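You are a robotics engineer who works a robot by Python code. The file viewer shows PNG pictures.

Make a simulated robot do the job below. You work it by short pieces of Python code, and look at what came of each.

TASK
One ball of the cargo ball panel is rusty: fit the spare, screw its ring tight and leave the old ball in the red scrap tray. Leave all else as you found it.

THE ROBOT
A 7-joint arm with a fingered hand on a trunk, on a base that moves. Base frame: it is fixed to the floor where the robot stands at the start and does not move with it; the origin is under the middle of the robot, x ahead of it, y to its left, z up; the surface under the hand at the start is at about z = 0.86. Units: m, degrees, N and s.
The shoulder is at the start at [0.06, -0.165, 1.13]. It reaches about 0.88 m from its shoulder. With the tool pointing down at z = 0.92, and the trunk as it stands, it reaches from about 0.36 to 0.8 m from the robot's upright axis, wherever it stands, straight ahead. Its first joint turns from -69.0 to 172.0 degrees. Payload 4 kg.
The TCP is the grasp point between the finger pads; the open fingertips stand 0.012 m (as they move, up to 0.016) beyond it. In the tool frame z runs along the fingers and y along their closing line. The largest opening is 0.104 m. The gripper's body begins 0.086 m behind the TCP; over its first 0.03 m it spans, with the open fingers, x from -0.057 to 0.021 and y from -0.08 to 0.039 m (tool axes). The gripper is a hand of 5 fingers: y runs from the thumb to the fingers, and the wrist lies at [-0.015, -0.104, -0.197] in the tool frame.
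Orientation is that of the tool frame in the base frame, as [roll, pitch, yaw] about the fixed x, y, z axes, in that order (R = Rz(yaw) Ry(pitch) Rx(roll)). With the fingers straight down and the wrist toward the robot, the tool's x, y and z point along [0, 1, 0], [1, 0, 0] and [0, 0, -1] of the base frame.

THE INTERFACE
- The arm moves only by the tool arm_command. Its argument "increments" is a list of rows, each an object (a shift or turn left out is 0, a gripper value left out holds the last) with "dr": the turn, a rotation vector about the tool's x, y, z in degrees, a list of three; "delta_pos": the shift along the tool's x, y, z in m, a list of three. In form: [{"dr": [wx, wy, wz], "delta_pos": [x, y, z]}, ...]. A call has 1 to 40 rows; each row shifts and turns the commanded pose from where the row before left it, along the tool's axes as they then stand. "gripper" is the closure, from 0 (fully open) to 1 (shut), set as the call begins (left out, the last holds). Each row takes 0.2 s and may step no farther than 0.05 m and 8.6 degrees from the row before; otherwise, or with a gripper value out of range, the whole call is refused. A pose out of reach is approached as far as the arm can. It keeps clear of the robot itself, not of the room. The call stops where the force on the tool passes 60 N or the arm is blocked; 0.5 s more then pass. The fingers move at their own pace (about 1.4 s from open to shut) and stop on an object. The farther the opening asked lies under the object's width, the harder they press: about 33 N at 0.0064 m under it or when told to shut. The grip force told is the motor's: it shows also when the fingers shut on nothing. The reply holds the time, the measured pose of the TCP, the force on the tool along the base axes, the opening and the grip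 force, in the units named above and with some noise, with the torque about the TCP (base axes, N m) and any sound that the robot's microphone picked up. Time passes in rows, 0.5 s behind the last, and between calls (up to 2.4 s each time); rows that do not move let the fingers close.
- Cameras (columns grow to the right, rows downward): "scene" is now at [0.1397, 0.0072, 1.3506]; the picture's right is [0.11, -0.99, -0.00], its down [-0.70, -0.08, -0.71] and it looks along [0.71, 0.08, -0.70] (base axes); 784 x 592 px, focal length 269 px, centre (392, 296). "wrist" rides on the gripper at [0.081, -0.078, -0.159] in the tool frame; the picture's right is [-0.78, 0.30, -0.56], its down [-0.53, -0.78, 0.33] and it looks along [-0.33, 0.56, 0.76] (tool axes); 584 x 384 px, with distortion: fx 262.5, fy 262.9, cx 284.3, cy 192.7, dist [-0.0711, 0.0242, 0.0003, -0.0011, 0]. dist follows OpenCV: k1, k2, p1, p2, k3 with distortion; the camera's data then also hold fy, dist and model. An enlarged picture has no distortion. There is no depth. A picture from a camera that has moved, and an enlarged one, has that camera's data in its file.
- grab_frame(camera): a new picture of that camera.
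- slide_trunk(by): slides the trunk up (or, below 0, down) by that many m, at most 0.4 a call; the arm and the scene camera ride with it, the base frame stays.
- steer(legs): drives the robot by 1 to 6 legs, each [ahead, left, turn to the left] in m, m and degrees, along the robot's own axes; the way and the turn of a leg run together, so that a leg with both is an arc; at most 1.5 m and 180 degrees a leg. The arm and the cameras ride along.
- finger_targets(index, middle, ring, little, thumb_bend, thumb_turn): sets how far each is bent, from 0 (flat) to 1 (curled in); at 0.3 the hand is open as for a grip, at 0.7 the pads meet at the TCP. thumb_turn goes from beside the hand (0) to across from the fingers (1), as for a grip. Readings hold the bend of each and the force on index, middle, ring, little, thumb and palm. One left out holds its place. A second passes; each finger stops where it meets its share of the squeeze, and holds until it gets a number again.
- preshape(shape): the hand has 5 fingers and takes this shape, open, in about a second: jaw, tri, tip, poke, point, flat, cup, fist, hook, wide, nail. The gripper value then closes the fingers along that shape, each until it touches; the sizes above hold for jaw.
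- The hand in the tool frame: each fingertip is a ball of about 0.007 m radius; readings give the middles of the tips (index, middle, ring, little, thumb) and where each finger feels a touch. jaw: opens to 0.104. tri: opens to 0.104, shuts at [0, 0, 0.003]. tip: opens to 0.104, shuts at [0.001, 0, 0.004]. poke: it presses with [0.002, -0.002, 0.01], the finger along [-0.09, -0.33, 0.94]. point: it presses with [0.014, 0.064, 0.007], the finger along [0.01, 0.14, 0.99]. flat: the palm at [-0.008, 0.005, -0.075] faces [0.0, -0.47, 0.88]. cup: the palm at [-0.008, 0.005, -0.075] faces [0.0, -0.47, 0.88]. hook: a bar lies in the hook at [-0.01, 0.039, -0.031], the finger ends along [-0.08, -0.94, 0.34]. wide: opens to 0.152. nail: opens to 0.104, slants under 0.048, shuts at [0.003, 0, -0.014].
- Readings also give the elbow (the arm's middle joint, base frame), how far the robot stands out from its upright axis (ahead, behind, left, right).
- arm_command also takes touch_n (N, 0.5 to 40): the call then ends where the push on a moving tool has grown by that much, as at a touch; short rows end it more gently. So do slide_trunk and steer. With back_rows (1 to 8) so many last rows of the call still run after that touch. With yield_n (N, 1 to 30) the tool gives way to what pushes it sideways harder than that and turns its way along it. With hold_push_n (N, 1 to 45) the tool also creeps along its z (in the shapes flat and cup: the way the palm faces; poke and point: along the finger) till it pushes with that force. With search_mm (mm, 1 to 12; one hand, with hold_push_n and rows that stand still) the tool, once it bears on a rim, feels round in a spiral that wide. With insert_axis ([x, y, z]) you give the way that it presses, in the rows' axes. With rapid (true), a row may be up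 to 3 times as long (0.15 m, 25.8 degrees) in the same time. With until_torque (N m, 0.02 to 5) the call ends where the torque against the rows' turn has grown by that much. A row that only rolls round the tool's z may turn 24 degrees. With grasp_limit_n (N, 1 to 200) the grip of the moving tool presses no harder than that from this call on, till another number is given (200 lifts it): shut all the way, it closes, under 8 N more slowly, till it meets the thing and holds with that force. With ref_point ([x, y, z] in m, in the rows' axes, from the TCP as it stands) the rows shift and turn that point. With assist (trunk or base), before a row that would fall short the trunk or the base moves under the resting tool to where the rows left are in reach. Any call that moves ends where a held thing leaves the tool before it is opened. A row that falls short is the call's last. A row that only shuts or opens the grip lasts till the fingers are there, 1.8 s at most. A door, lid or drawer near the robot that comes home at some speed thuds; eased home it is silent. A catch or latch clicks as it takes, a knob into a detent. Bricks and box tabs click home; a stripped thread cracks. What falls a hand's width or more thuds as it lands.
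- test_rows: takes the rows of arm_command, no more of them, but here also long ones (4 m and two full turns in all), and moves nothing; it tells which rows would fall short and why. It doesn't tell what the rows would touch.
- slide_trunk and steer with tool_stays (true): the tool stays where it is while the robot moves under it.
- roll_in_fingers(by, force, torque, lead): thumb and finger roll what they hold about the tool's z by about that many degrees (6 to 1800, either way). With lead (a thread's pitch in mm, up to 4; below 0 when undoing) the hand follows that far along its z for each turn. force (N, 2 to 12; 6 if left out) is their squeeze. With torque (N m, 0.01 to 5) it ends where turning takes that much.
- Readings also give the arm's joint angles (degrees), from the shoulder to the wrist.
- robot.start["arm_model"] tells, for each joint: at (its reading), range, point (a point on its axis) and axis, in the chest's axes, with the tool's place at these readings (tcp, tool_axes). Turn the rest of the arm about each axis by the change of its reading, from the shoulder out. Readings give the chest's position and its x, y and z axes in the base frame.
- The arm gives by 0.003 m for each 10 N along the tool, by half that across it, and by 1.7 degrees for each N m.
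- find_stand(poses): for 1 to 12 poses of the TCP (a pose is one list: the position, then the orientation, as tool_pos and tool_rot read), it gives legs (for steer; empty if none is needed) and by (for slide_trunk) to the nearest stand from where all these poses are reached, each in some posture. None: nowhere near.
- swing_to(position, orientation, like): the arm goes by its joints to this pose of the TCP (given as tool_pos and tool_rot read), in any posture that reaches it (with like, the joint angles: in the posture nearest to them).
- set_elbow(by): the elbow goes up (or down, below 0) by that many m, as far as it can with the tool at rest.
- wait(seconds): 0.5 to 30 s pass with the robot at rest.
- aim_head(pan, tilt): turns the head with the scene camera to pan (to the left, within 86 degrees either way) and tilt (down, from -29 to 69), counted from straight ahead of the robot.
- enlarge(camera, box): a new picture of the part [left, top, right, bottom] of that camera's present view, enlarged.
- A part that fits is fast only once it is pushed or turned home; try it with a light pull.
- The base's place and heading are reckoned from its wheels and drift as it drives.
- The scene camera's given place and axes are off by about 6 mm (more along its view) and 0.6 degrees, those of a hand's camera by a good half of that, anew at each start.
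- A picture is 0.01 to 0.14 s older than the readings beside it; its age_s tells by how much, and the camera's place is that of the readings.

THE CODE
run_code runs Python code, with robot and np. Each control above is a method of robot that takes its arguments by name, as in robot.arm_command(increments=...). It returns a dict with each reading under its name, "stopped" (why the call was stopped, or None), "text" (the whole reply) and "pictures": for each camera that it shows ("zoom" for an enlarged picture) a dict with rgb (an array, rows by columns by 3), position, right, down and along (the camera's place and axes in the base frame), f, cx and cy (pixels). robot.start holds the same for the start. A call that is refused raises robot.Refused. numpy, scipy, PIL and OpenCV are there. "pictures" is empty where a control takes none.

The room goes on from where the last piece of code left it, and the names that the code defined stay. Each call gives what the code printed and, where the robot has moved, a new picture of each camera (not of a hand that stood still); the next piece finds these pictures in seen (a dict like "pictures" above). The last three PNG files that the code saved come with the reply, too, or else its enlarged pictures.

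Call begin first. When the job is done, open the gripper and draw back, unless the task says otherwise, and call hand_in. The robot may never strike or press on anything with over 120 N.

Request:
begin()

```text
The code runs in /workdir/runs/start0.
clock: 0.0
tool_pos: [0.625, -0.0264, 1.0099]
tool_rot: [-179.9, 0.0, 90.1]
force: [0.0, 0.7, 0.4]
ft_torque: [-0.01, 0.02, 0.02]
width: 0.1039
grip_force: 0.2
shape: jaw
bend: [0.3, 0.3, 0.3, 0.3, 0.3, 0.97]
finger forces: [0.1, 0.1, 0.0, 0.0, 0.0, 0.0]
fingertips: [[0.0059, 0.0579, 0.003], [-0.0108, 0.0596, 0.0041], [-0.0278, 0.059, -0.0005], [-0.0428, 0.0575, -0.0193], [-0.0002, -0.0589, 0.0024]]
joint angles: [80.5, 25.9, -63.2, 93.7, 49.3, -94.0, 56.2]
elbow: [0.3678, -0.3003, 1.0885]
trunk travel left (down, up): [-0.625, 0.285]
robot x, y, heading: [-0.0006, 0.0005, -0.2]
stands out: [0.701, 0.24, 0.24, 0.376]
chest position: [0.003, -0.0018, 1.1299]
chest axes: [[1.0, 0.0, -0.0032], [0.0, 1.0, 0.0018], [0.0032, -0.0018, 1.0]]
head pan, tilt: [6.4, 44.3]
at 0 s; pictures: scene, wrist
```

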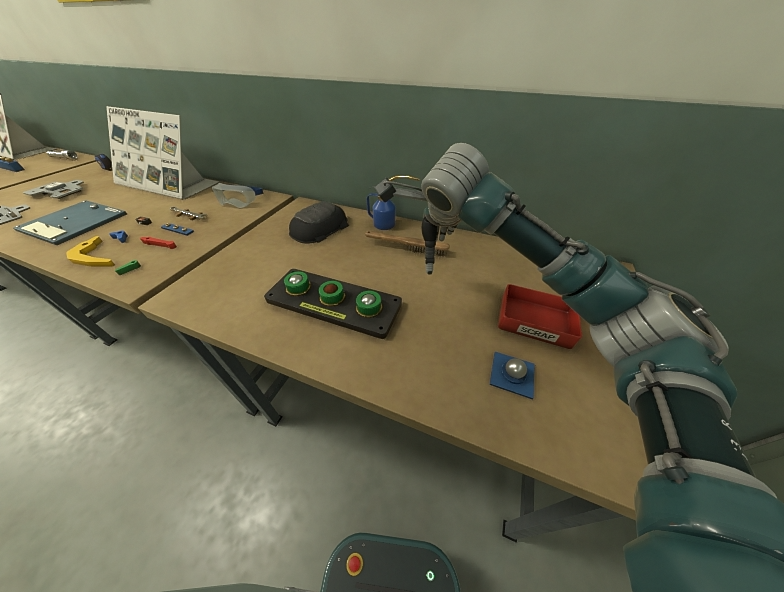

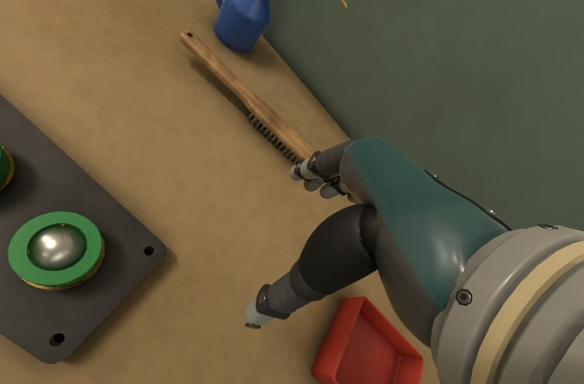

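```python
print(robot.start.keys())
print(robot.start['arm_model'])
from PIL import Image
def save(p,name):
    Image.fromarray(np.asarray(p['rgb']).astype(np.uint8)).save(name)
z1=robot.enlarge(camera='scene',box=[255,240,415,360])
save(z1['pictures']['zoom'],'z1.png')
z2=robot.enlarge(camera='scene',box=[450,275,610,410])
save(z2['pictures']['zoom'],'z2.png')
z3=robot.enlarge(camera='wrist',box=[0,170,180,370])
save(z3['pictures']['zoom'],'z3.png')
for z in (z1,z2,z3):
    print({k:v for k,v in z['pictures']['zoom'].items() if k!='rgb'}, z['pictures']['zoom']['rgb'].shape)
print({k:v for k,v in robot.start['pictures']['scene'].items() if k!='rgb'})
print({k:v for k,v in robot.start['pictures']['wrist'].items() if k!='rgb'})
print(z1['text'])
```

```text
dict_keys(['stopped', 'text', 'clock', 'tool_pos', 'tool_rot', 'force', 'ft_torque', 'width', 'grip_force', 'shape', 'bend', 'finger forces', 'fingertips', 'joint angles', 'elbow', 'trunk travel left (down, up)', 'robot x, y, heading', 'stands out', 'chest position', 'chest axes', 'head pan, tilt', 'pictures', 'arm_model'])
{'at': [80.52, 25.92, -63.21, 93.7, 49.3, -94.0, 56.24], 'range': [[-66.0, 170.0], [-23.0, 147.0], [-147.0, 147.0], [2.0, 144.0], [-164.0, 164.0], [-115.0, 115.0], [-172.0, 172.0]], 'point': [[0.0564, -0.093, 0.0003], [0.0564, -0.163, 0.0004], [0.147, -0.2076, -0.0144], [0.3674, -0.2956, -0.0412], [0.4266, -0.2183, -0.0037], [0.5135, -0.0376, 0.0809], [0.5468, -0.0378, 0.0371]], 'axis': [[0.0, -1.0, 0.0018], [-0.1616, -0.0018, -0.9868], [0.8876, -0.4374, -0.1446], [-0.0501, -0.4037, 0.9135], [0.3996, 0.8301, 0.3888], [0.6613, -0.5548, 0.5049], [0.6054, -0.0027, -0.7959]], 'slides': [False, False, False, False, False, False, False], 'tcp': [0.6189, -0.0233, -0.116], 'tool_axes': [[0.0007, 1.0, -0.0028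], [1.0, -0.0007, 0.0045], [0.0045, -0.0028, -1.0]]}
{'position': array([0.1397, 0.0072, 1.3506]), 'right': array([ 0.1117, -0.9937, -0.0022]), 'down': array([-0.6966, -0.0768, -0.7133]), 'along': array([ 0.7087,  0.0812, -0.7008]), 'f': 1316.5, 'cx': 671.3, 'cy': 276.4, 'age_s': 0.03} (592, 784, 3)
{'position': array([0.1397, 0.0072, 1.3506]), 'right': array([ 0.1117, -0.9937, -0.0022]), 'down': array([-0.6966, -0.0768, -0.7133]), 'along': array([ 0.7087,  0.0812, -0.7008]), 'f': 1178.2, 'cx': -213.2, 'cy': 92.1, 'age_s': 0.03} (592, 784, 3)
{'position': array([0.5461, 0.0532, 1.1694]), 'right': array([ 0.2965, -0.7768,  0.5556]), 'down': array([-0.7773, -0.5343, -0.3322]), 'along': array([ 0.5549, -0.3334, -0.7622]), 'f': 482.5, 'cx': 587.8, 'cy': 43.9, 'age_s': 0.031} (385, 584, 3)
{'position': array([0.1397, 0.0072, 1.3506]), 'right': array([ 0.1117, -0.9937, -0.0022]), 'down': array([-0.6966, -0.0768, -0.7133]), 'along': array([ 0.7087,  0.0812, -0.7008]), 'f': 268.7, 'cx': 392.0, 'cy': 296.0, 'age_s': 0.03}
{'position': array([0.5461, 0.0532, 1.1694]), 'right': array([ 0.2965, -0.7768,  0.5556]), 'down': array([-0.7773, -0.5343, -0.3322]), 'along': array([ 0.5549, -0.3334, -0.7622]), 'f': 262.5, 'cx': 284.3, 'cy': 192.7, 'fy': 262.9, 'dist': array([-0.0711,  0.0242,  0.0003, -0.0011,  0.    ]), 'model': 'radial', 'age_s': 0.031}
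4.90 times; it has an f, cx and cy of its own
at 0 s; pictures: z1.png, z2.png, z3.png
```

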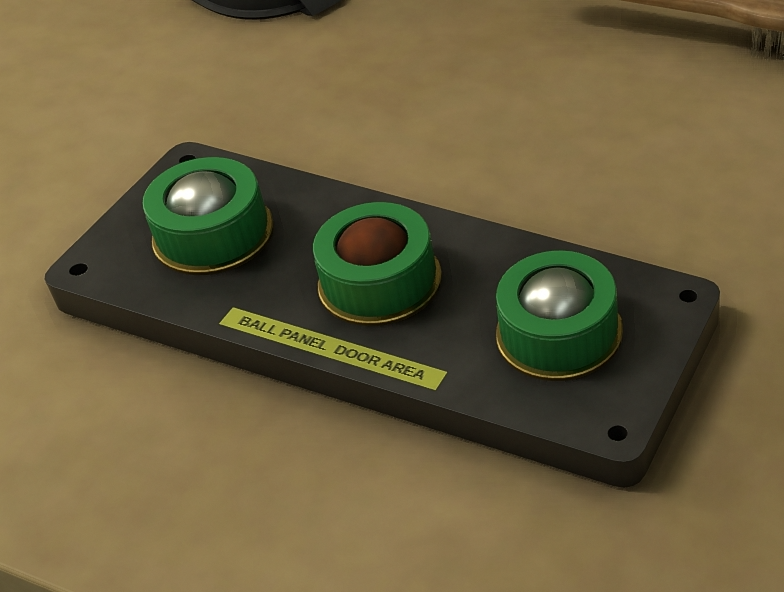

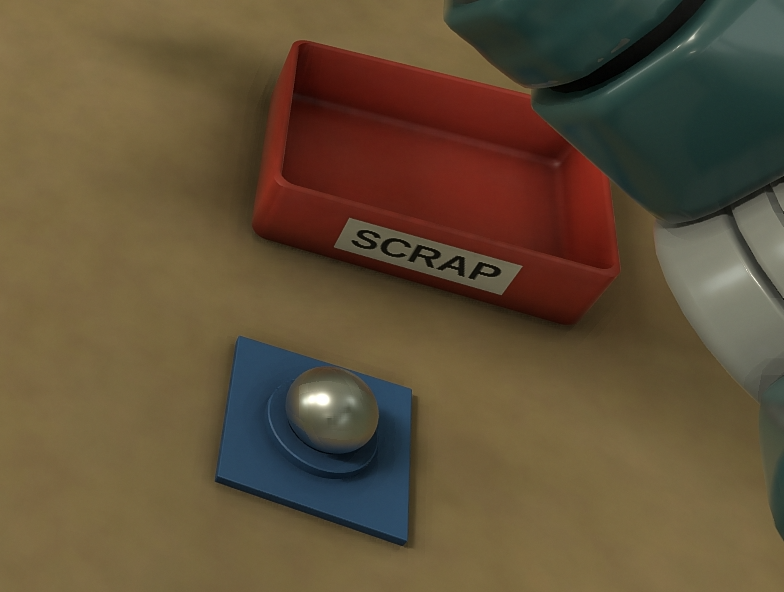

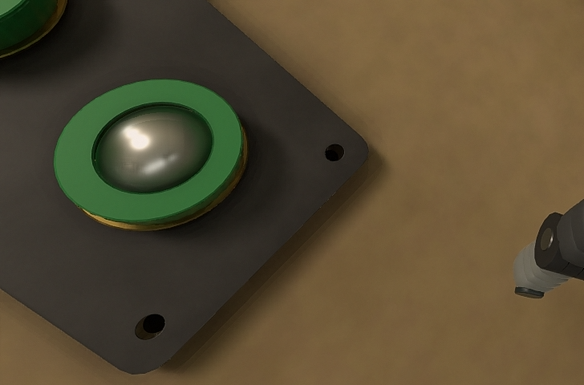

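```python
import cv2
from scipy.spatial.transform import Rotation as Rot
from scipy.optimize import least_squares
np.set_printoptions(precision=4,suppress=True)
def ray(p,u,v):
    if 'dist' in p and p.get('dist') is not None:
        K=np.array([[p['f'],0,p['cx']],[0,p['fy'],p['cy']],[0,0,1]])
        x,y=cv2.undistortPoints(np.array([[[u,v]]],float),K,np.array(p['dist']))[0,0]
    else:
        x=(u-p['cx'])/p['f'];y=(v-p['cy'])/p['f']
    d=np.array(p['along'])+x*np.array(p['right'])+y*np.array(p['down'])
    return np.array(p['position']),d/np.linalg.norm(d)
def onz(p,u,v,z):
    o,d=ray(p,u,v);return o+d*(z-o[2])/d[2]
def tri(*obs):
    A=np.zeros((3,3));b=np.zeros(3);R=[]
    for p,u,v in obs:
        o,d=ray(p,u,v);M=np.eye(3)-np.outer(d,d);A+=M;b+=M@o;R.append((o,M))
    x=np.linalg.solve(A,b)
    return x,[round(float(np.linalg.norm(M@(x-o))),4) for o,M in R]
def proj(p,X):
    X=np.atleast_2d(X)-np.array(p['position'])
    c=np.stack([X@p['right'],X@p['down'],X@p['along']],1)
    if p.get('dist') is not None:
        K=np.array([[p['f'],0,p['cx']],[0,p['fy'],p['cy']],[0,0,1]])
        return cv2.projectPoints(c,np.zeros(3),np.zeros(3),K,np.array(p['dist']))[0][:,0]
    return np.stack([p['cx']+p['f']*c[:,0]/c[:,2],p['cy']+p['f']*c[:,1]/c[:,2]],1)
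P1,P2,P3=[z['pictures']['zoom'] for z in (z1,z2,z3)]
print('ringR',tri((P1,556,292),(P3,151,150)))
print('hole far',tri((P1,688,296),(P3,334,152)))
print('hole near',tri((P1,617,433),(P3,150,326)))
for nm,(u,v) in dict(L=(201,192),M=(372,241),R=(556,292)).items():
    print(nm,onz(P1,u,v,0.905))
print(onz(P1,497,292,0.905)-onz(P1,616,292,0.905))
print('spare',onz(P2,333,409,0.885))
print('pad',[onz(P2,u,v,0.863) for u,v in [(238,337),(412,390),(407,541),(216,480)]])
print('tray',[onz(P2,u,v,0.86) for u,v in [(255,234),(577,325)]])
```

```text
ringR (array([0.5683, 0.1066, 0.91  ]), [0.0044, 0.0044])
hole far (array([0.6026, 0.0468, 0.8812]), [0.005, 0.005])
hole near (array([0.5121, 0.0699, 0.8801]), [0.005, 0.005])
L [0.6256 0.3076 0.905 ]
M [0.599  0.2095 0.905 ]
R [0.5737 0.1123 0.905 ]
[-0.0062  0.0565  0.    ]
spare [ 0.4383 -0.2013  0.885 ]
pad [array([ 0.4878, -0.1737,  0.863 ]), array([ 0.4668, -0.2501,  0.863 ]), array([ 0.3911, -0.2287,  0.863 ]), array([ 0.4105, -0.1522,  0.863 ])]
tray [array([ 0.5566, -0.194 ,  0.86  ]), array([ 0.5155, -0.3421,  0.86  ])]
at 0 s; pictures: none, as the robot has not moved
```

```python
S={'last':robot.start}
def Rm(rpy): return Rot.from_euler('xyz',rpy,degrees=True).as_matrix()
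def pose(r=None):
    r=r or S['last'];return np.array(r['tool_pos'],float),Rm(r['tool_rot'])
def Rdown(yaw): return Rm([180,0,yaw])
def rows_between(p0,R0,p1,R1,step=0.03,ang=7,nmin=1):
    rv=Rot.from_matrix(R0.T@R1).as_rotvec(degrees=True)
    n=int(max(nmin,np.ceil(np.linalg.norm(p1-p0)/step),np.ceil(np.linalg.norm(rv)/ang)))
    rows=[];R=R0.copy();dR=Rot.from_rotvec(rv/n,degrees=True).as_matrix()
    for i in range(n):
        rows.append({'dr':(rv/n).tolist(),'delta_pos':(R.T@((p1-p0)/n)).tolist()});R=R@dR
    return rows
def brief(r):
    print('t',r['clock'],'pos',r['tool_pos'],'rot',r['tool_rot'],'F',r['force'],'T',r['ft_torque'],'w',r['width'],'gf',r['grip_force'],'stopped',r['stopped'])
def cmd(rows,quiet=False,**k):
    r=robot.arm_command(increments=rows,**k);S['last']=r
    if not quiet: brief(r)
    return r
def call(name,quiet=False,**k):
    r=getattr(robot,name)(**k)
    if 'tool_pos' in r:
        S['last']=r
        if not quiet: brief(r)
    return r
def goto(p,R=None,step=0.03,ang=7,quiet=False,**k):
    p0,R0=pose();R=R0 if R is None else R
    rows=rows_between(p0,R0,np.array(p,float),R,step,ang)
    while rows:
        r=cmd(rows[:40],quiet=quiet,**k);rows=rows[40:]
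        if r['stopped']:break
    return r
p0,R0=pose()
tgt=np.array([0.595,0.205,0.91])
base=rows_between(p0,R0,tgt,Rdown(90),step=1,ang=90)
for sg in (1,-1):
    r=robot.test_rows(increments=base+[{'dr':[0,0,sg*10]}]*20)
    print(r['text'])
P0=robot.start['pictures']['scene']
print([onz(P0,u,v,0.86) for u,v in [(140,309),(400,418),(635,510)]])
```

```text
would fall short: row 7, 8, 9, 10, 11, 12, 13, 14, 15, 16, 17, 18, 19, 20, 21 (row 7: joint 2 at its end (1 is at the shoulder); short by 0.001 m and 12.0 degrees; no clear posture reaches the last pose from here; it does with the base 0.2 m ahead and 0.0 to the left; with assist the robot looks for a place from which the rows are in reach)
fingertips at the last pose, as now bent (base frame): [[0.538, 0.22, 0.908], [0.543, 0.236, 0.907], [0.549, 0.252, 0.911], [0.556, 0.266, 0.93], [0.65, 0.185, 0.909]]
would fall short: row 14, 15, 16, 17, 18, 19, 20, 21 (row 14: joint 2 at its end (1 is at the shoulder); short by 0.001 m and 11.0 degrees; no clear posture reaches the last pose from here; it does with the base 0.2 m ahead and 0.0 to the left; with assist the robot looks for a place from which the rows are in reach)
fingertips at the last pose, as now bent (base frame): [[0.542, 0.18, 0.908], [0.536, 0.196, 0.907], [0.53, 0.212, 0.911], [0.527, 0.227, 0.93], [0.65, 0.226, 0.909]]
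[array([0.5212, 0.6826, 0.86  ]), array([0.3292, 0.0152, 0.86  ]), array([ 0.2381, -0.332 ,  0.86  ])]
at 0 s; pictures: scene, wrist
```

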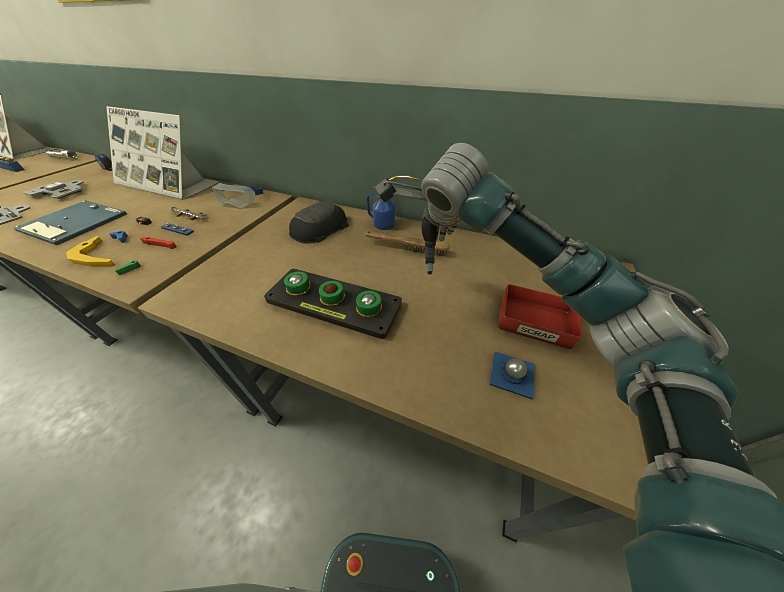

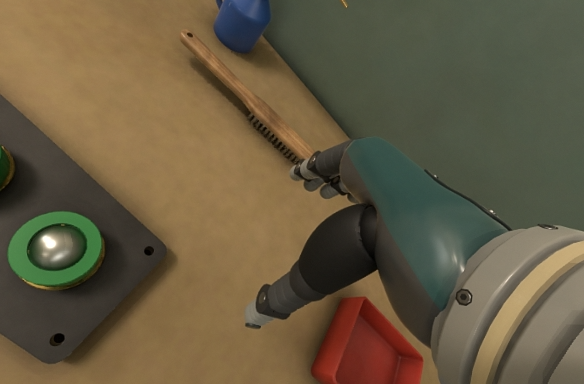

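```python
views=[]
def snap(name=None):
    r=robot.grab_frame(camera='wrist');p=r['pictures']['wrist']
    views.append((p,pose()))
    if name: save(p,name)
    return p
goto([0.595,0.205,0.99],Rdown(90))
cmd([{}]*2)
snap('a.png')
goto([0.595,0.205,0.99],Rdown(140));cmd([{}]*2)
snap('b.png')
goto([0.595,0.205,0.99],Rdown(190));cmd([{}]*2)
snap('c.png')
print(S['last']['text'])
```

```text
t 2.8 pos [0.5954, 0.2038, 0.9909] rot [-179.8, -0.1, 90.0] F [-0.1, 0.2, -0.2] T [0.0, 0.0, 0.03] w 0.1039 gf 0.0 stopped None
t 3.2 pos [0.5953, 0.2038, 0.991] rot [-179.8, -0.1, 90.0] F [0.5, -0.5, -0.1] T [0.02, 0.0, 0.02] w 0.1039 gf 0.0 stopped None
t 5.3 pos [0.5944, 0.2058, 0.9899] rot [180.0, 0.2, 139.7] F [-0.1, -0.4, -0.3] T [0.01, 0.01, 0.03] w 0.1039 gf 0.1 stopped None
t 5.7 pos [0.5944, 0.2055, 0.9899] rot [180.0, 0.2, 139.6] F [1.2, 0.4, 0.2] T [0.0, 0.05, -0.02] w 0.1039 gf 0.1 stopped None
t 7.8 pos [0.5969, 0.2063, 0.9911] rot [180.0, 0.0, -169.7] F [0.3, -0.6, 0.0] T [-0.02, 0.01, 0.01] w 0.1039 gf 0.0 stopped None
t 8.3 pos [0.5953, 0.2059, 0.9897] rot [179.9, 0.0, -169.7] F [-0.8, 1.1, -0.1] T [-0.02, 0.01, -0.02] w 0.1039 gf 0.0 stopped None
clock: 8.3
tool_pos: [0.5953, 0.2059, 0.9897]
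tool_rot: [179.9, 0.0, -169.7]
force: [-0.8, 1.1, -0.1]
mean force: [0.03, -0.21, -0.13]
ft_torque: [-0.02, 0.01, -0.02]
width: 0.1039
grip_force: 0.0
shape: jaw
bend: [0.3, 0.3, 0.3, 0.3, 0.3, 0.97]
finger forces: [0.0, 0.0, 0.0, 0.1, 0.0, 0.1]
fingertips: [[0.0059, 0.0579, 0.003], [-0.0108, 0.0596, 0.0041], [-0.0278, 0.059, -0.0005], [-0.0428, 0.0575, -0.0193], [-0.0002, -0.0589, 0.0024]]
joint angles: [86.9, -5.6, -72.3, 43.6, 104.1, -77.2, -53.7]
elbow: [0.3947, -0.1134, 1.1377]
joints allow a turn about the tool's z of: [140.0, -10.0]
trunk travel left (down, up): [-0.647, 0.263]
robot x, y, heading: [-0.0006, 0.0005, -0.2]
stands out: [0.685, 0.24, 0.285, 0.24]
chest position: [0.0038, -0.0013, 1.1515]
chest axes: [[1.0, 0.0, -0.0035], [0.0, 1.0, 0.0004], [0.0035, -0.0004, 1.0]]
head pan, tilt: [6.4, 44.3]
at 8 s; pictures: scene, wrist, a.png, b.png, c.png
```

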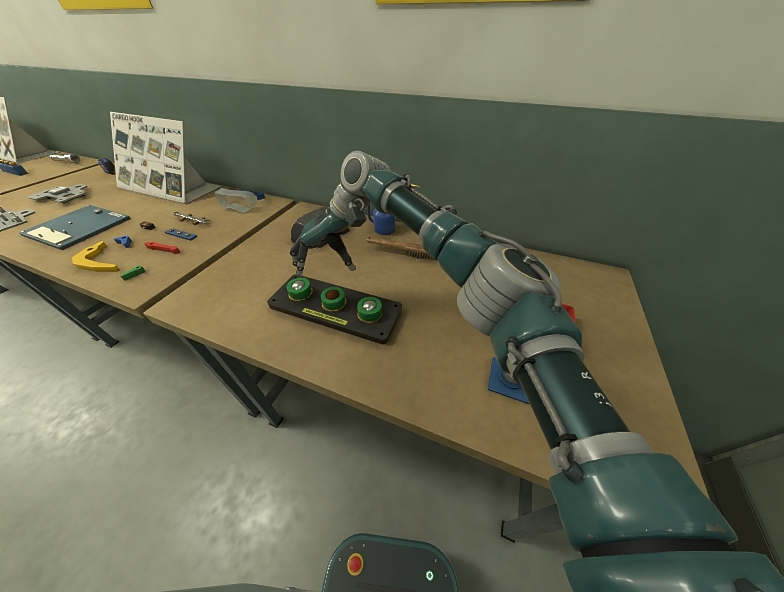

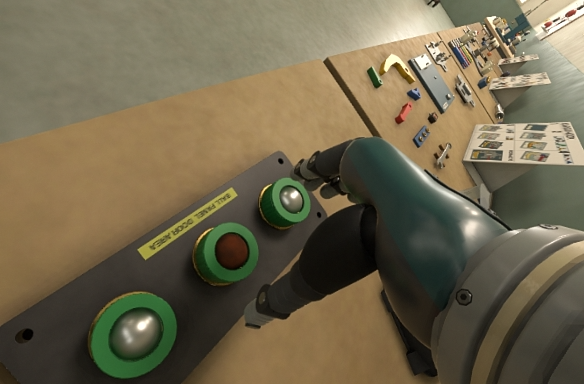

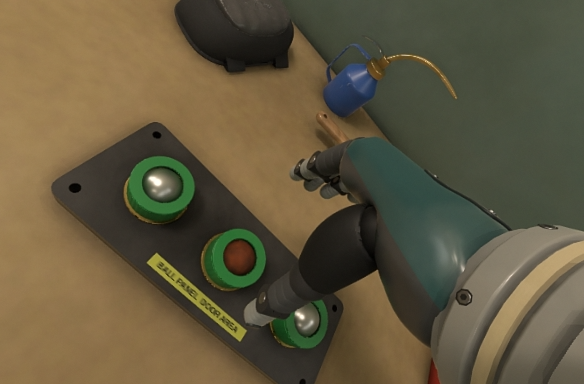

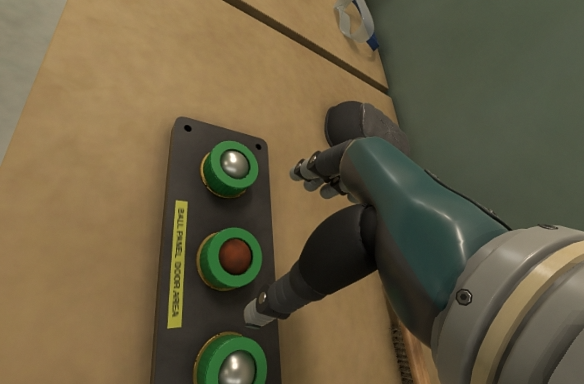

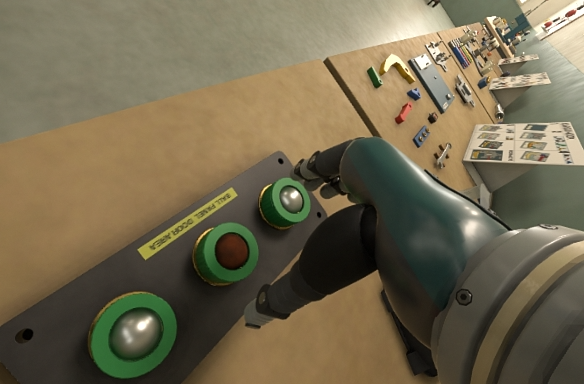

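```python
Z=[]
def zoom_at(X,half=55,cam='wrist',name=None):
    p=robot.grab_frame(camera=cam)['pictures'][cam]
    u,v=proj(p,X)[0]
    H,W=p['rgb'].shape[:2]
    hw=half*W/H
    box=[int(max(0,u-hw)),int(max(0,v-half)),int(min(W,u+hw)),int(min(H,v+half))]
    z=robot.enlarge(camera=cam,box=box)['pictures']['zoom']
    if name: save(z,name)
    return z
C=np.array([0.595,0.205,0.908])
for yaw,h in [(190,0.99),(190,0.95),(125,0.95),(60,0.95),(60,0.99),(125,0.99)]:
    goto([0.595,0.205,h],Rdown(yaw),quiet=True);cmd([{}]*3)
    Z.append((zoom_at(C),pose()))
im=np.vstack([np.hstack([np.asarray(Z[i+j][0]['rgb'])[:384,:584] for j in range(2)]) for i in (0,2,4)])
Image.fromarray(im.astype(np.uint8)).save('m.png')
print([z[0]['rgb'].shape for z in Z])
```

```text
t 9.5 pos [0.5952, 0.2048, 0.9909] rot [180.0, 0.0, -169.7] F [-0.3, -0.2, 0.0] T [-0.03, 0.03, -0.01] w 0.1039 gf 0.0 stopped None
t 11.0 pos [0.5945, 0.2054, 0.9488] rot [179.7, -0.2, -170.3] F [0.7, -0.5, 0.0] T [-0.02, 0.01, -0.01] w 0.1036 gf 0.1 stopped None
t 14.1 pos [0.5974, 0.2053, 0.9495] rot [179.8, 0.3, 124.8] F [1.0, 0.2, 0.6] T [-0.02, -0.01, 0.0] w 0.1036 gf 0.0 stopped None
t 17.3 pos [0.5927, 0.205, 0.951] rot [-179.9, 0.3, 60.4] F [-1.0, 0.6, 0.3] T [-0.03, -0.02, -0.01] w 0.1036 gf 0.1 stopped None
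t 18.8 pos [0.596, 0.2045, 0.9908] rot [179.6, -0.1, 59.9] F [0.4, 0.0, -0.4] T [-0.01, -0.01, -0.02] w 0.1036 gf 0.0 stopped None
t 22.7 pos [0.5929, 0.205, 0.9881] rot [179.9, 0.0, 124.7] F [0.8, -0.1, -0.6] T [0.02, 0.04, 0.0] w 0.1036 gf 0.0 stopped None
[(385, 584, 3), (385, 584, 3), (385, 584, 3), (385, 584, 3), (385, 584, 3), (385, 584, 3)]
at 23 s; pictures: scene, wrist, m.png
```

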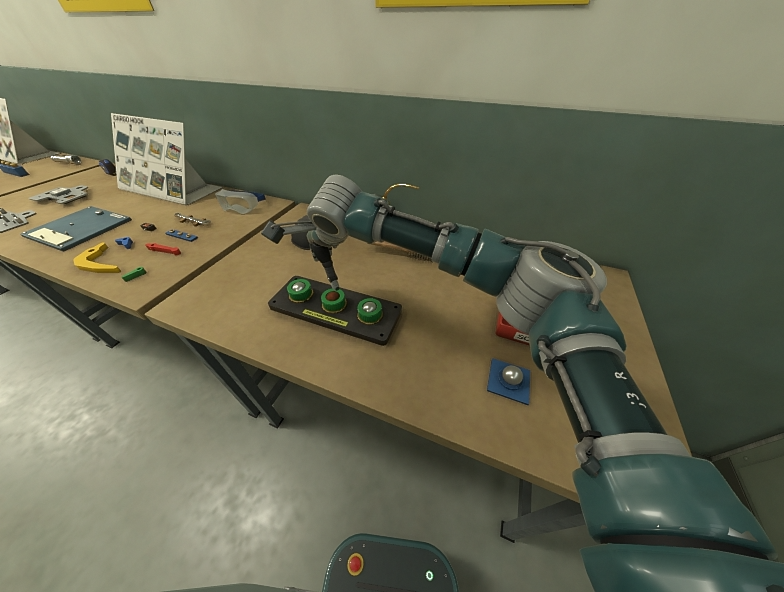

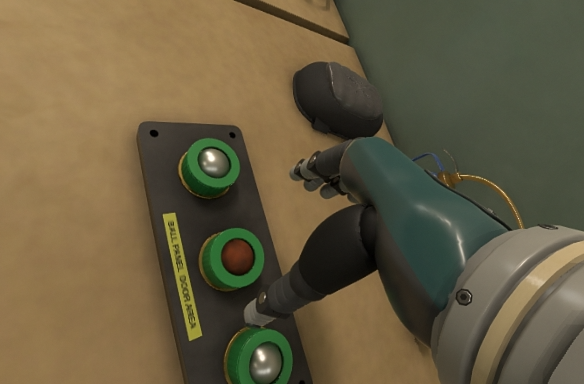

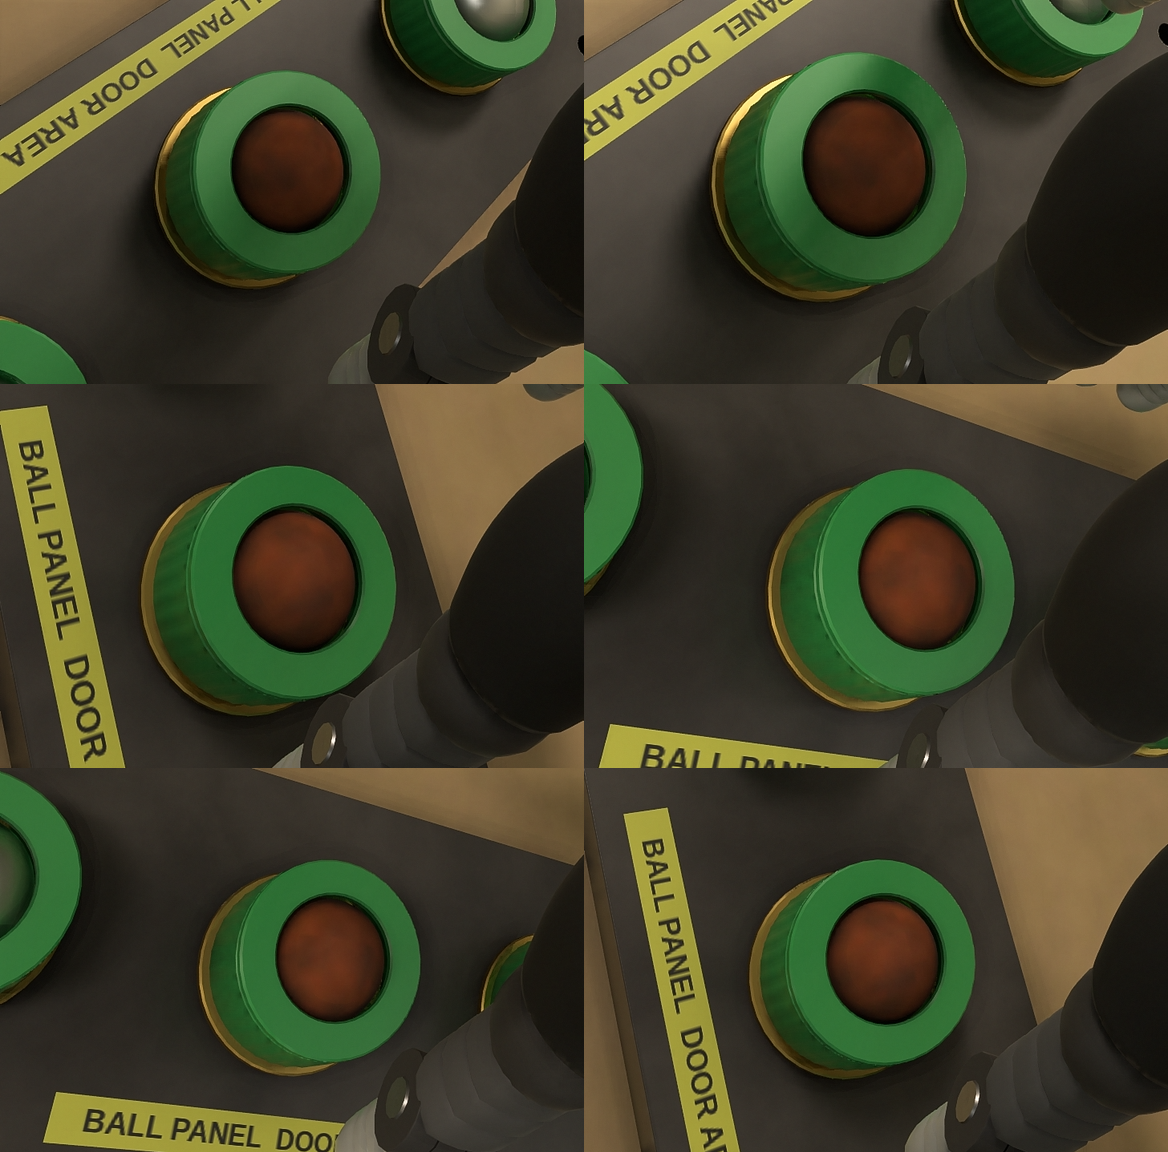

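```python
def hole_contour(p,X):
    im=np.asarray(p['rgb']).astype(np.float32)
    im=cv2.GaussianBlur(im,(0,0),0.8)
    g=((im[...,1]>im[...,0]*1.25)&(im[...,1]>im[...,2]*1.2)&(im[...,1]>62)).astype(np.uint8)
    cs,h=cv2.findContours(g,cv2.RETR_CCOMP,cv2.CHAIN_APPROX_NONE)
    u=proj(p,X)[0];best=None
    for c,hh in zip(cs,h[0]):
        if hh[3]>=0 and cv2.pointPolygonTest(c,(float(u[0]),float(u[1])),False)>0: best=c[:,0].astype(float)
    return best
cont=[hole_contour(z[0],C) for z in Z]
print([None if c is None else len(c) for c in cont])
def corr(p,ps,dt,dr):
    t,R=ps;q=dict(p);Rc=Rot.from_rotvec(R@dr).as_matrix()
    q['position']=np.array(p['position'])+R@dt
    for k in('right','down','along'):q[k]=Rc@np.array(p[k])
    return q
def back(p,pts,z):
    x=(pts[:,0]-p['cx'])/p['f'];y=(pts[:,1]-p['cy'])/p['f']
    d=np.array(p['along'])+x[:,None]*np.array(p['right'])+y[:,None]*np.array(p['down'])
    o=np.array(p['position']);return o+d*((z-o[2])/d[:,2])[:,None]
def res(x,prior=True):
    out=[]
    for (p,ps),c in zip(Z,cont):
        if c is None: continue
        q=corr(p,ps,x[4:7],x[7:10]);W=back(q,c[::8],x[2])
        out+=list((np.linalg.norm(W[:,:2]-x[:2],axis=1)-x[3])/0.0005/np.sqrt(len(W)/3))
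    out+=list(x[4:7]/0.003)+list(x[7:10]/np.radians(0.35))
    return np.array(out)
sol=least_squares(res,np.r_[C,0.017,np.zeros(6)],x_scale=0.001)
print(sol.x,sol.cost)
print(np.sqrt(np.diag(np.linalg.inv(sol.jac.T@sol.jac))))
for (p,ps),c in zip(Z,cont):
    if c is None: continue
    W=back(corr(p,ps,sol.x[4:7],sol.x[7:10]),c,sol.x[2])
    s=least_squares(lambda x:np.linalg.norm(W[:,:2]-x[:2],axis=1)-x[2],[.595,.205,.017]);print(s.x)
```

```text
[360, 401, 398, 380, 346, 355]
[ 0.5881  0.2004  0.9093  0.0182  0.0004 -0.0059  0.      0.0087  0.0051
  0.0013] 16.61384132156506
[0.0002 0.0002 0.0042 0.0003 0.0017 0.0018 0.003  0.0047 0.0047 0.006 ]
[0.5892 0.2    0.0184]
[0.588  0.2003 0.0183]
[0.5872 0.201  0.0181]
[0.5879 0.1996 0.0181]
[0.5883 0.2    0.0181]
[0.5882 0.2013 0.0181]
at 23 s; pictures: none, as the robot has not moved
```

```python
CAL=(sol.x[4:7].copy(),sol.x[7:10].copy())
C=sol.x[:3].copy()
q=corr(Z[2][0],Z[2][1],*CAL)
for u,v in [(396,585-384),(290,465-384),(290,697-384),(190,590-384)]:
    print('outer r',np.linalg.norm(onz(q,u,v,C[2])[:2]-C[:2]))
for z in (0.875,0.88,0.885):
    print(z,[np.round(np.linalg.norm(onz(q,u,v,z)[:2]-C[:2]),4) for u,v in [(141,590-384),(250,716-384),(175,505-384),(170,675-384)]])
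r=call('preshape',shape='tri');print(r['fingertips'])
for g in (0.2,0.4,0.5,0.6,0.7,1.0,0.2):
    r=cmd([{}]*5,gripper=g,quiet=True);print(g,r['width'],r['fingertips'],r['bend'])
```

```text
outer r 0.027269238470685925
outer r 0.02830298801805461
outer r 0.028215725260230987
outer r 0.029470202604766196
0.875 [np.float64(0.0291), np.float64(0.031), np.float64(0.0317), np.float64(0.0289)]
0.88 [np.float64(0.0308), np.float64(0.0311), np.float64(0.0321), np.float64(0.0304)]
0.885 [np.float64(0.0324), np.float64(0.0313), np.float64(0.0325), np.float64(0.032)]
t 23.6 pos [0.5929, 0.2049, 0.9882] rot [179.9, 0.0, 124.7] F [0.5, 0.8, 0.2] T [-0.02, -0.03, -0.01] w 0.1018 gf 0.1 stopped None
[[0.0077, 0.058, 0.0032], [-0.0091, 0.0589, 0.0039], [-0.025, -0.0071, -0.0532], [-0.0366, -0.0091, -0.0567], [-0.0002, -0.0589, 0.0024]]
0.2 0.0838 [[0.0091, 0.0492, 0.0036], [-0.0086, 0.0491, 0.0036], [-0.0253, -0.007, -0.0552], [-0.0356, -0.0083, -0.0618], [0.0, -0.0503, 0.0024]] [0.38, 0.38, 0.95, 0.96, 0.38, 0.98]
0.4 0.0631 [[0.0082, 0.0383, 0.005], [-0.0091, 0.0386, 0.0046], [-0.0253, -0.007, -0.0552], [-0.0371, -0.0081, -0.062], [-0.0003, -0.0391, 0.0032]] [0.46, 0.46, 0.95, 0.96, 0.46, 0.99]
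0.5 0.051 [[0.008, 0.0335, 0.0035], [-0.0096, 0.0332, 0.0042], [-0.0253, -0.007, -0.0552], [-0.0358, -0.009, -0.0623], [0.0, -0.0343, 0.0023]] [0.5, 0.5, 0.95, 0.96, 0.5, 1.0]
0.6 0.0401 [[0.0076, 0.0279, 0.0035], [-0.0088, 0.0279, 0.004], [-0.0253, -0.007, -0.0552], [-0.0374, -0.0082, -0.0628], [-0.0002, -0.0274, 0.0028]] [0.54, 0.54, 0.95, 0.96, 0.55, 1.0]
0.7 0.0316 [[0.0077, 0.0231, 0.0031], [-0.009, 0.0228, 0.0036], [-0.0253, -0.007, -0.0552], [-0.0374, -0.0082, -0.0628], [-0.0003, -0.0242, 0.0031]] [0.58, 0.58, 0.95, 0.96, 0.58, 1.0]
1.0 0.0 [[0.0092, 0.0025, 0.0037], [-0.0092, 0.0003, 0.0023], [-0.0245, -0.0068, -0.0632], [-0.0359, -0.007, -0.0688], [-0.0008, 0.0009, 0.001]] [0.71, 0.72, 1.0, 1.0, 0.74, 1.0]
0.2 0.0838 [[0.0096, 0.0476, 0.0035], [-0.0096, 0.0492, 0.0037], [-0.0253, -0.0069, -0.055], [-0.0368, -0.0077, -0.0616], [0.0002, -0.0498, 0.0034]] [0.38, 0.38, 0.95, 0.96, 0.37, 0.98]
at 36 s; pictures: scene, wrist
```

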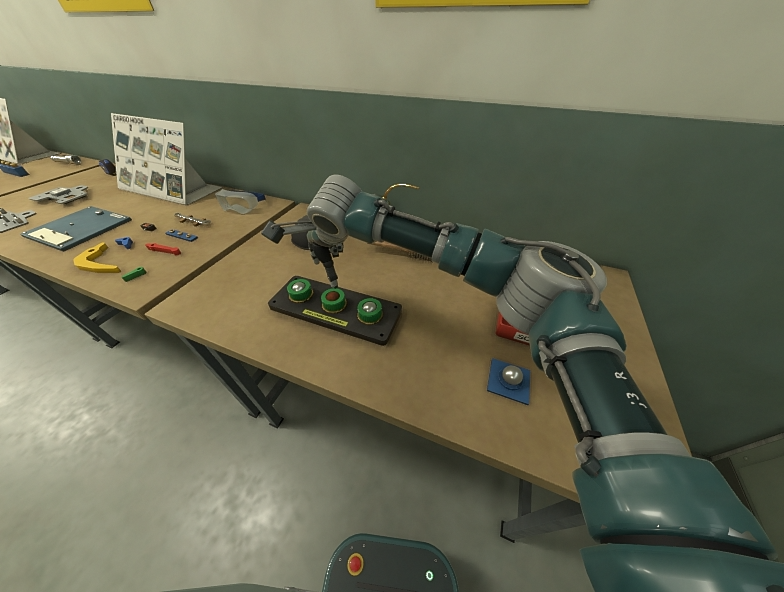

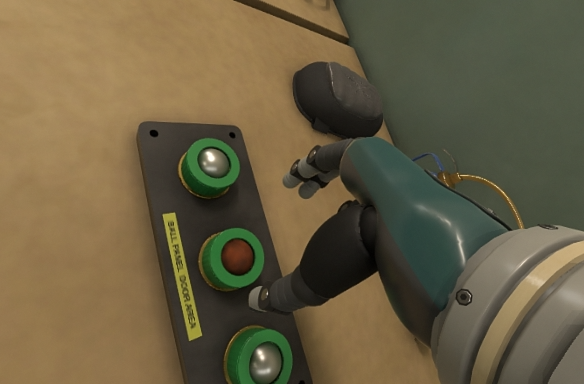

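```python
S['cp']=pose();LOG=[]
def cmd(rows,quiet=False,**k):
    r=robot.arm_command(increments=rows,**k);S['last']=r
    p,R=S['cp'];p=p.copy()
    for w in rows:
        p=p+R@np.array(w.get('delta_pos',[0,0,0]));R=R@Rot.from_rotvec(w.get('dr',[0,0,0]),degrees=True).as_matrix()
    special=r['stopped'] or any(a in k for a in('hold_push_n','yield_n'))
    S['cp']=pose() if special else (p,R)
    pm,Rmm=pose();e=pm-S['cp'][0];er=Rot.from_matrix(Rmm@S['cp'][1].T).as_rotvec(degrees=True)
    LOG.append((e,er))
    if not quiet:
        print('t',r['clock'],'pos',r['tool_pos'],'rot',r['tool_rot'],'F',r.get('mean force',r['force']),'T',r['ft_torque'],'w',r['width'],'gf',r['grip_force'],'err',np.round(e*1000,1),'stopped',r['stopped'])
    return r
def goto(p,R=None,step=0.03,ang=7,quiet=False,hold=0,**k):
    p0,R0=S['cp'];R=R0 if R is None else R
    rows=rows_between(p0,R0,np.array(p,float),R,step,ang)+[{}]*hold
    while rows:
        r=cmd(rows[:40],quiet=quiet,**k);rows=rows[40:]
        if r['stopped']:break
    return r
for yaw in (125,180,125,60,125):
    goto([C[0],C[1],0.945],Rdown(yaw),hold=3,gripper=0.7)
print(np.array([l[1] for l in LOG]))
```

```text
t 37.5 pos [0.5889, 0.2004, 0.9449] rot [-179.9, -0.1, 125.2] F [-0.17, 0.0, -0.25] T [0.03, 0.01, 0.01] w 0.0273 gf 0.1 err [ 0.8  0.  -0.1] stopped None
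t 40.2 pos [0.5896, 0.1999, 0.9462] rot [179.7, -0.4, -179.8] F [0.31, 0.01, -0.22] T [0.02, -0.02, -0.01] w 0.0308 gf 0.0 err [ 1.5 -0.5  1.2] stopped None
t 42.5 pos [0.5906, 0.2, 0.9459] rot [180.0, -0.5, 125.3] F [0.41, -0.29, -0.11] T [0.01, 0.0, 0.03] w 0.0308 gf 0.1 err [ 2.5 -0.4  0.9] stopped None
t 45.2 pos [0.5901, 0.2004, 0.9455] rot [-180.0, 0.3, 60.0] F [-0.02, -0.08, 0.06] T [0.0, -0.01, -0.04] w 0.0308 gf 0.1 err [2.  0.  0.5] stopped None
t 47.9 pos [0.5891, 0.2, 0.9461] rot [-180.0, -0.6, 125.0] F [-0.33, 0.28, -0.22] T [0.0, -0.01, -0.03] w 0.0308 gf 0.1 err [ 1.  -0.4  1.1] stopped None
[[ 0.0243  0.1393  0.2001]
 [ 0.2993  0.4005  0.199 ]
 [ 0.4088  0.2879  0.3   ]
 [-0.2598  0.15   -0.    ]
 [ 0.4915  0.3441  0.    ]]
at 48 s; pictures: scene, wrist
```

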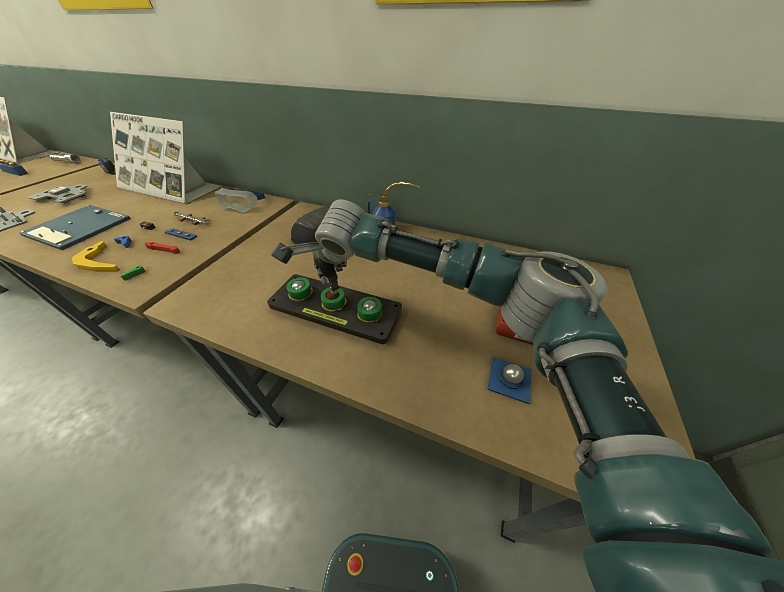

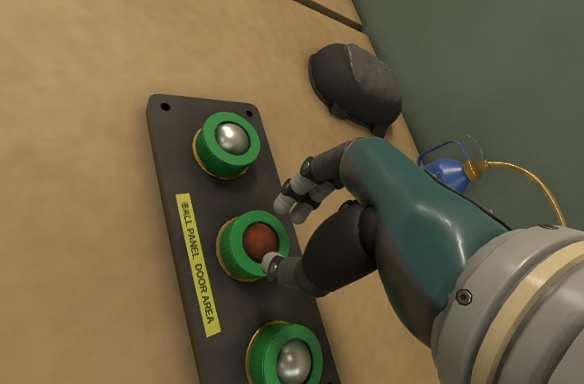

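```python
def fixcp(n):
    e=np.mean([l[0] for l in LOG[-n:]],0);er=np.mean([l[1] for l in LOG[-n:]],0)
    S['cp']=(S['cp'][0]+e,Rot.from_rotvec(er,degrees=True).as_matrix()@S['cp'][1])
fixcp(4)
goto([C[0],C[1],0.932],Rdown(125),hold=2)
r=goto([C[0],C[1],0.908],step=0.002,touch_n=3)
print(r['text'])
```

```text
t 48.6 pos [0.5868, 0.2005, 0.9312] rot [179.9, 0.1, 125.0] F [0.05, -0.02, -0.24] T [-0.01, -0.02, 0.02] w 0.0308 gf 0.0 err [-1.3  0.1 -0.8] stopped None
t 50.7 pos [0.5876, 0.2007, 0.925] rot [179.9, 0.1, 125.0] F [0.1, -0.3, 0.6] T [0.02, -0.01, 0.0] w 0.0325 gf 0.1 err [0. 0. 0.] stopped stopped in row 8: the force on the tool changed by as much as was asked; the commanded pose now lies on the row's line, as far along as the tool got
clock: 50.7
tool_pos: [0.5876, 0.2007, 0.925]
tool_rot: [179.9, 0.1, 125.0]
force: [0.1, -0.3, 0.6]
ft_torque: [0.02, -0.01, 0.0]
width: 0.0325
grip_force: 0.1
shape: tri
bend: [0.58, 0.58, 0.95, 0.96, 0.57, 1.0]
finger forces: [0.3, 0.3, 0.0, 0.1, 0.6, 0.0]
fingertips: [[0.0085, 0.022, 0.0036], [-0.0096, 0.0232, 0.0039], [-0.0253, -0.0074, -0.0543], [-0.0362, -0.0079, -0.0617], [0.0001, -0.0242, 0.0034]]
touch: [[0.0133, 0.0221, 0.0125], [-0.0131, 0.0208, 0.0123], -, -, [-0.0011, -0.0261, 0.0119]]
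joint angles: [84.1, 4.6, -86.9, 78.6, 58.4, -63.4, 44.6]
elbow: [0.4043, -0.175, 1.1152]
joints allow a turn about the tool's z of: [80.0, -80.0]
trunk travel left (down, up): [-0.646, 0.264]
robot x, y, heading: [-0.0006, 0.0005, -0.2]
stands out: [0.647, 0.24, 0.245, 0.24]
chest position: [0.0037, 0.0003, 1.1508]
chest axes: [[1.0, 0.0, -0.003], [0.0, 1.0, 0.0008], [0.003, -0.0008, 1.0]]
head pan, tilt: [6.4, 44.3]
stopped in row 8: the force on the tool changed by as much as was asked; the commanded pose now lies on the row's line, as far along as the tool got
at 51 s; pictures: scene, wrist
```

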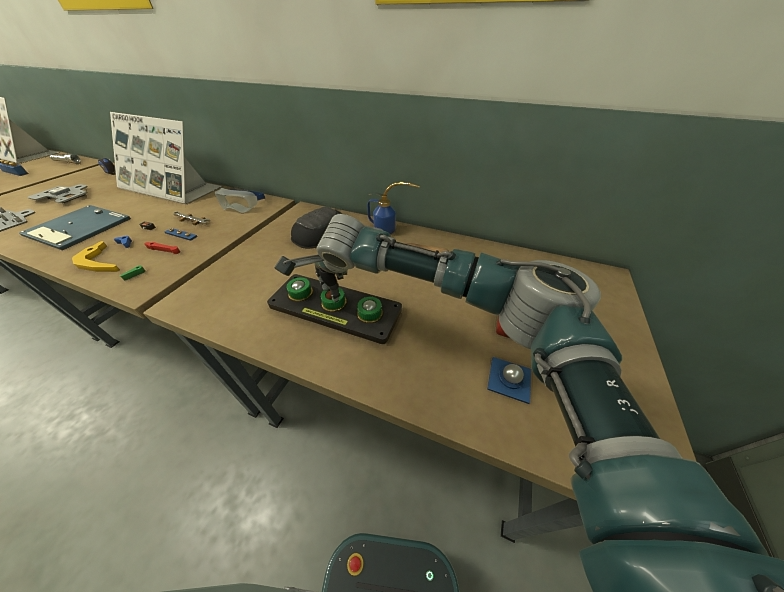

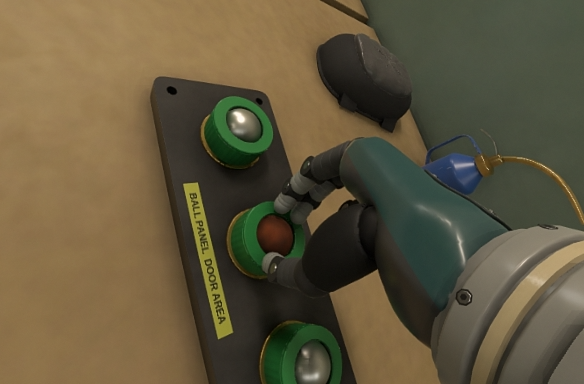

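```python
ZT=0.9128
sol=least_squares(lambda x:np.r_[res(x),(x[2]-ZT)/0.0005],sol.x,x_scale=0.001)
print(sol.x);CAL=(sol.x[4:7].copy(),sol.x[7:10].copy());C=sol.x[:3].copy()
q=corr(Z[2][0],Z[2][1],*CAL)
for z in (0.88,0.885):
    print(z,[np.round(np.linalg.norm(onz(q,u,v,z)[:2]-C[:2]),4) for u,v in [(141,590-384),(250,716-384),(175,505-384),(170,675-384)]])
goto([C[0],C[1],0.94],Rdown(125))
goto([C[0],C[1],0.94],Rdown(75),gripper=0.2,hold=2)
r=goto([C[0],C[1],0.904],step=0.005,touch_n=4,hold=2)
refS=robot.enlarge(camera='scene',box=[255,245,415,365])['pictures']['zoom']
r=cmd([{}]*8,gripper=1.0,grasp_limit_n=25)
print(r['text'])
```

```text
[ 0.5882  0.2004  0.9128  0.0181 -0.0003 -0.0052 -0.0018  0.0089  0.0054
  0.0014]
0.88 [np.float64(0.0294), np.float64(0.0308), np.float64(0.0316), np.float64(0.0291)]
0.885 [np.float64(0.031), np.float64(0.0309), np.float64(0.0319), np.float64(0.0307)]
t 51.4 pos [0.5877, 0.1999, 0.9384] rot [179.9, 0.1, 125.0] F [-0.6, -0.4, 0.9] T [0.0, -0.01, 0.0] w 0.0325 gf 0.1 err [-0.5 -0.5 -1.6] stopped None
t 53.5 pos [0.588, 0.2004, 0.9385] rot [-179.7, 0.0, 75.1] F [0.17, -0.11, -0.1] T [0.02, 0.02, 0.02] w 0.0824 gf 0.1 err [-0.2  0.  -1.5] stopped None
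t 55.7 pos [0.5887, 0.2014, 0.9021] rot [-179.7, 0.1, 75.2] F [-0.04, -0.18, 0.3] T [-0.01, 0.03, 0.03] w 0.0824 gf 0.1 err [ 0.5  1.  -1.9] stopped None
t 58.5 pos [0.5886, 0.2012, 0.9023] rot [-179.7, 0.2, 75.2] F [-0.23, -0.25, 0.15] T [0.02, 0.04, 0.0] w 0.0438 gf 24.7 err [ 0.4  0.8 -1.7] stopped None
clock: 58.5
tool_pos: [0.5886, 0.2012, 0.9023]
tool_rot: [-179.7, 0.2, 75.2]
force: [-1.0, -0.6, -0.2]
mean force: [-0.23, -0.25, 0.15]
ft_torque: [0.02, 0.04, 0.0]
width: 0.0438
grip_force: 24.7
shape: tri
bend: [0.52, 0.52, 1.0, 1.0, 0.55, 1.0]
finger forces: [12.3, 11.8, 0.0, 0.0, 23.8, 0.0]
fingertips: [[0.0091, 0.0307, 0.0033], [-0.0091, 0.0314, 0.0038], [-0.0255, -0.0044, -0.0653], [-0.0367, -0.0055, -0.0711], [-0.0011, -0.0327, 0.0024]]
touch: [[0.0077, 0.0266, 0.0042], [-0.0087, 0.0253, 0.0035], -, -, [0.0016, -0.0285, 0.0028]]
joint angles: [84.3, -8.5, -89.5, 68.8, 47.4, -90.6, 92.0]
elbow: [0.3911, -0.0906, 1.104]
joints allow a turn about the tool's z of: [30.0, -130.0]
trunk travel left (down, up): [-0.636, 0.274]
robot x, y, heading: [-0.0006, 0.0005, -0.2]
stands out: [0.651, 0.24, 0.261, 0.24]
chest position: [0.0032, 0.0003, 1.1402]
chest axes: [[1.0, 0.0, -0.003], [0.0, 1.0, 0.0003], [0.003, -0.0003, 1.0]]
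head pan, tilt: [6.4, 44.3]
at 59 s; pictures: scene, wrist, 064_zoom.png
```

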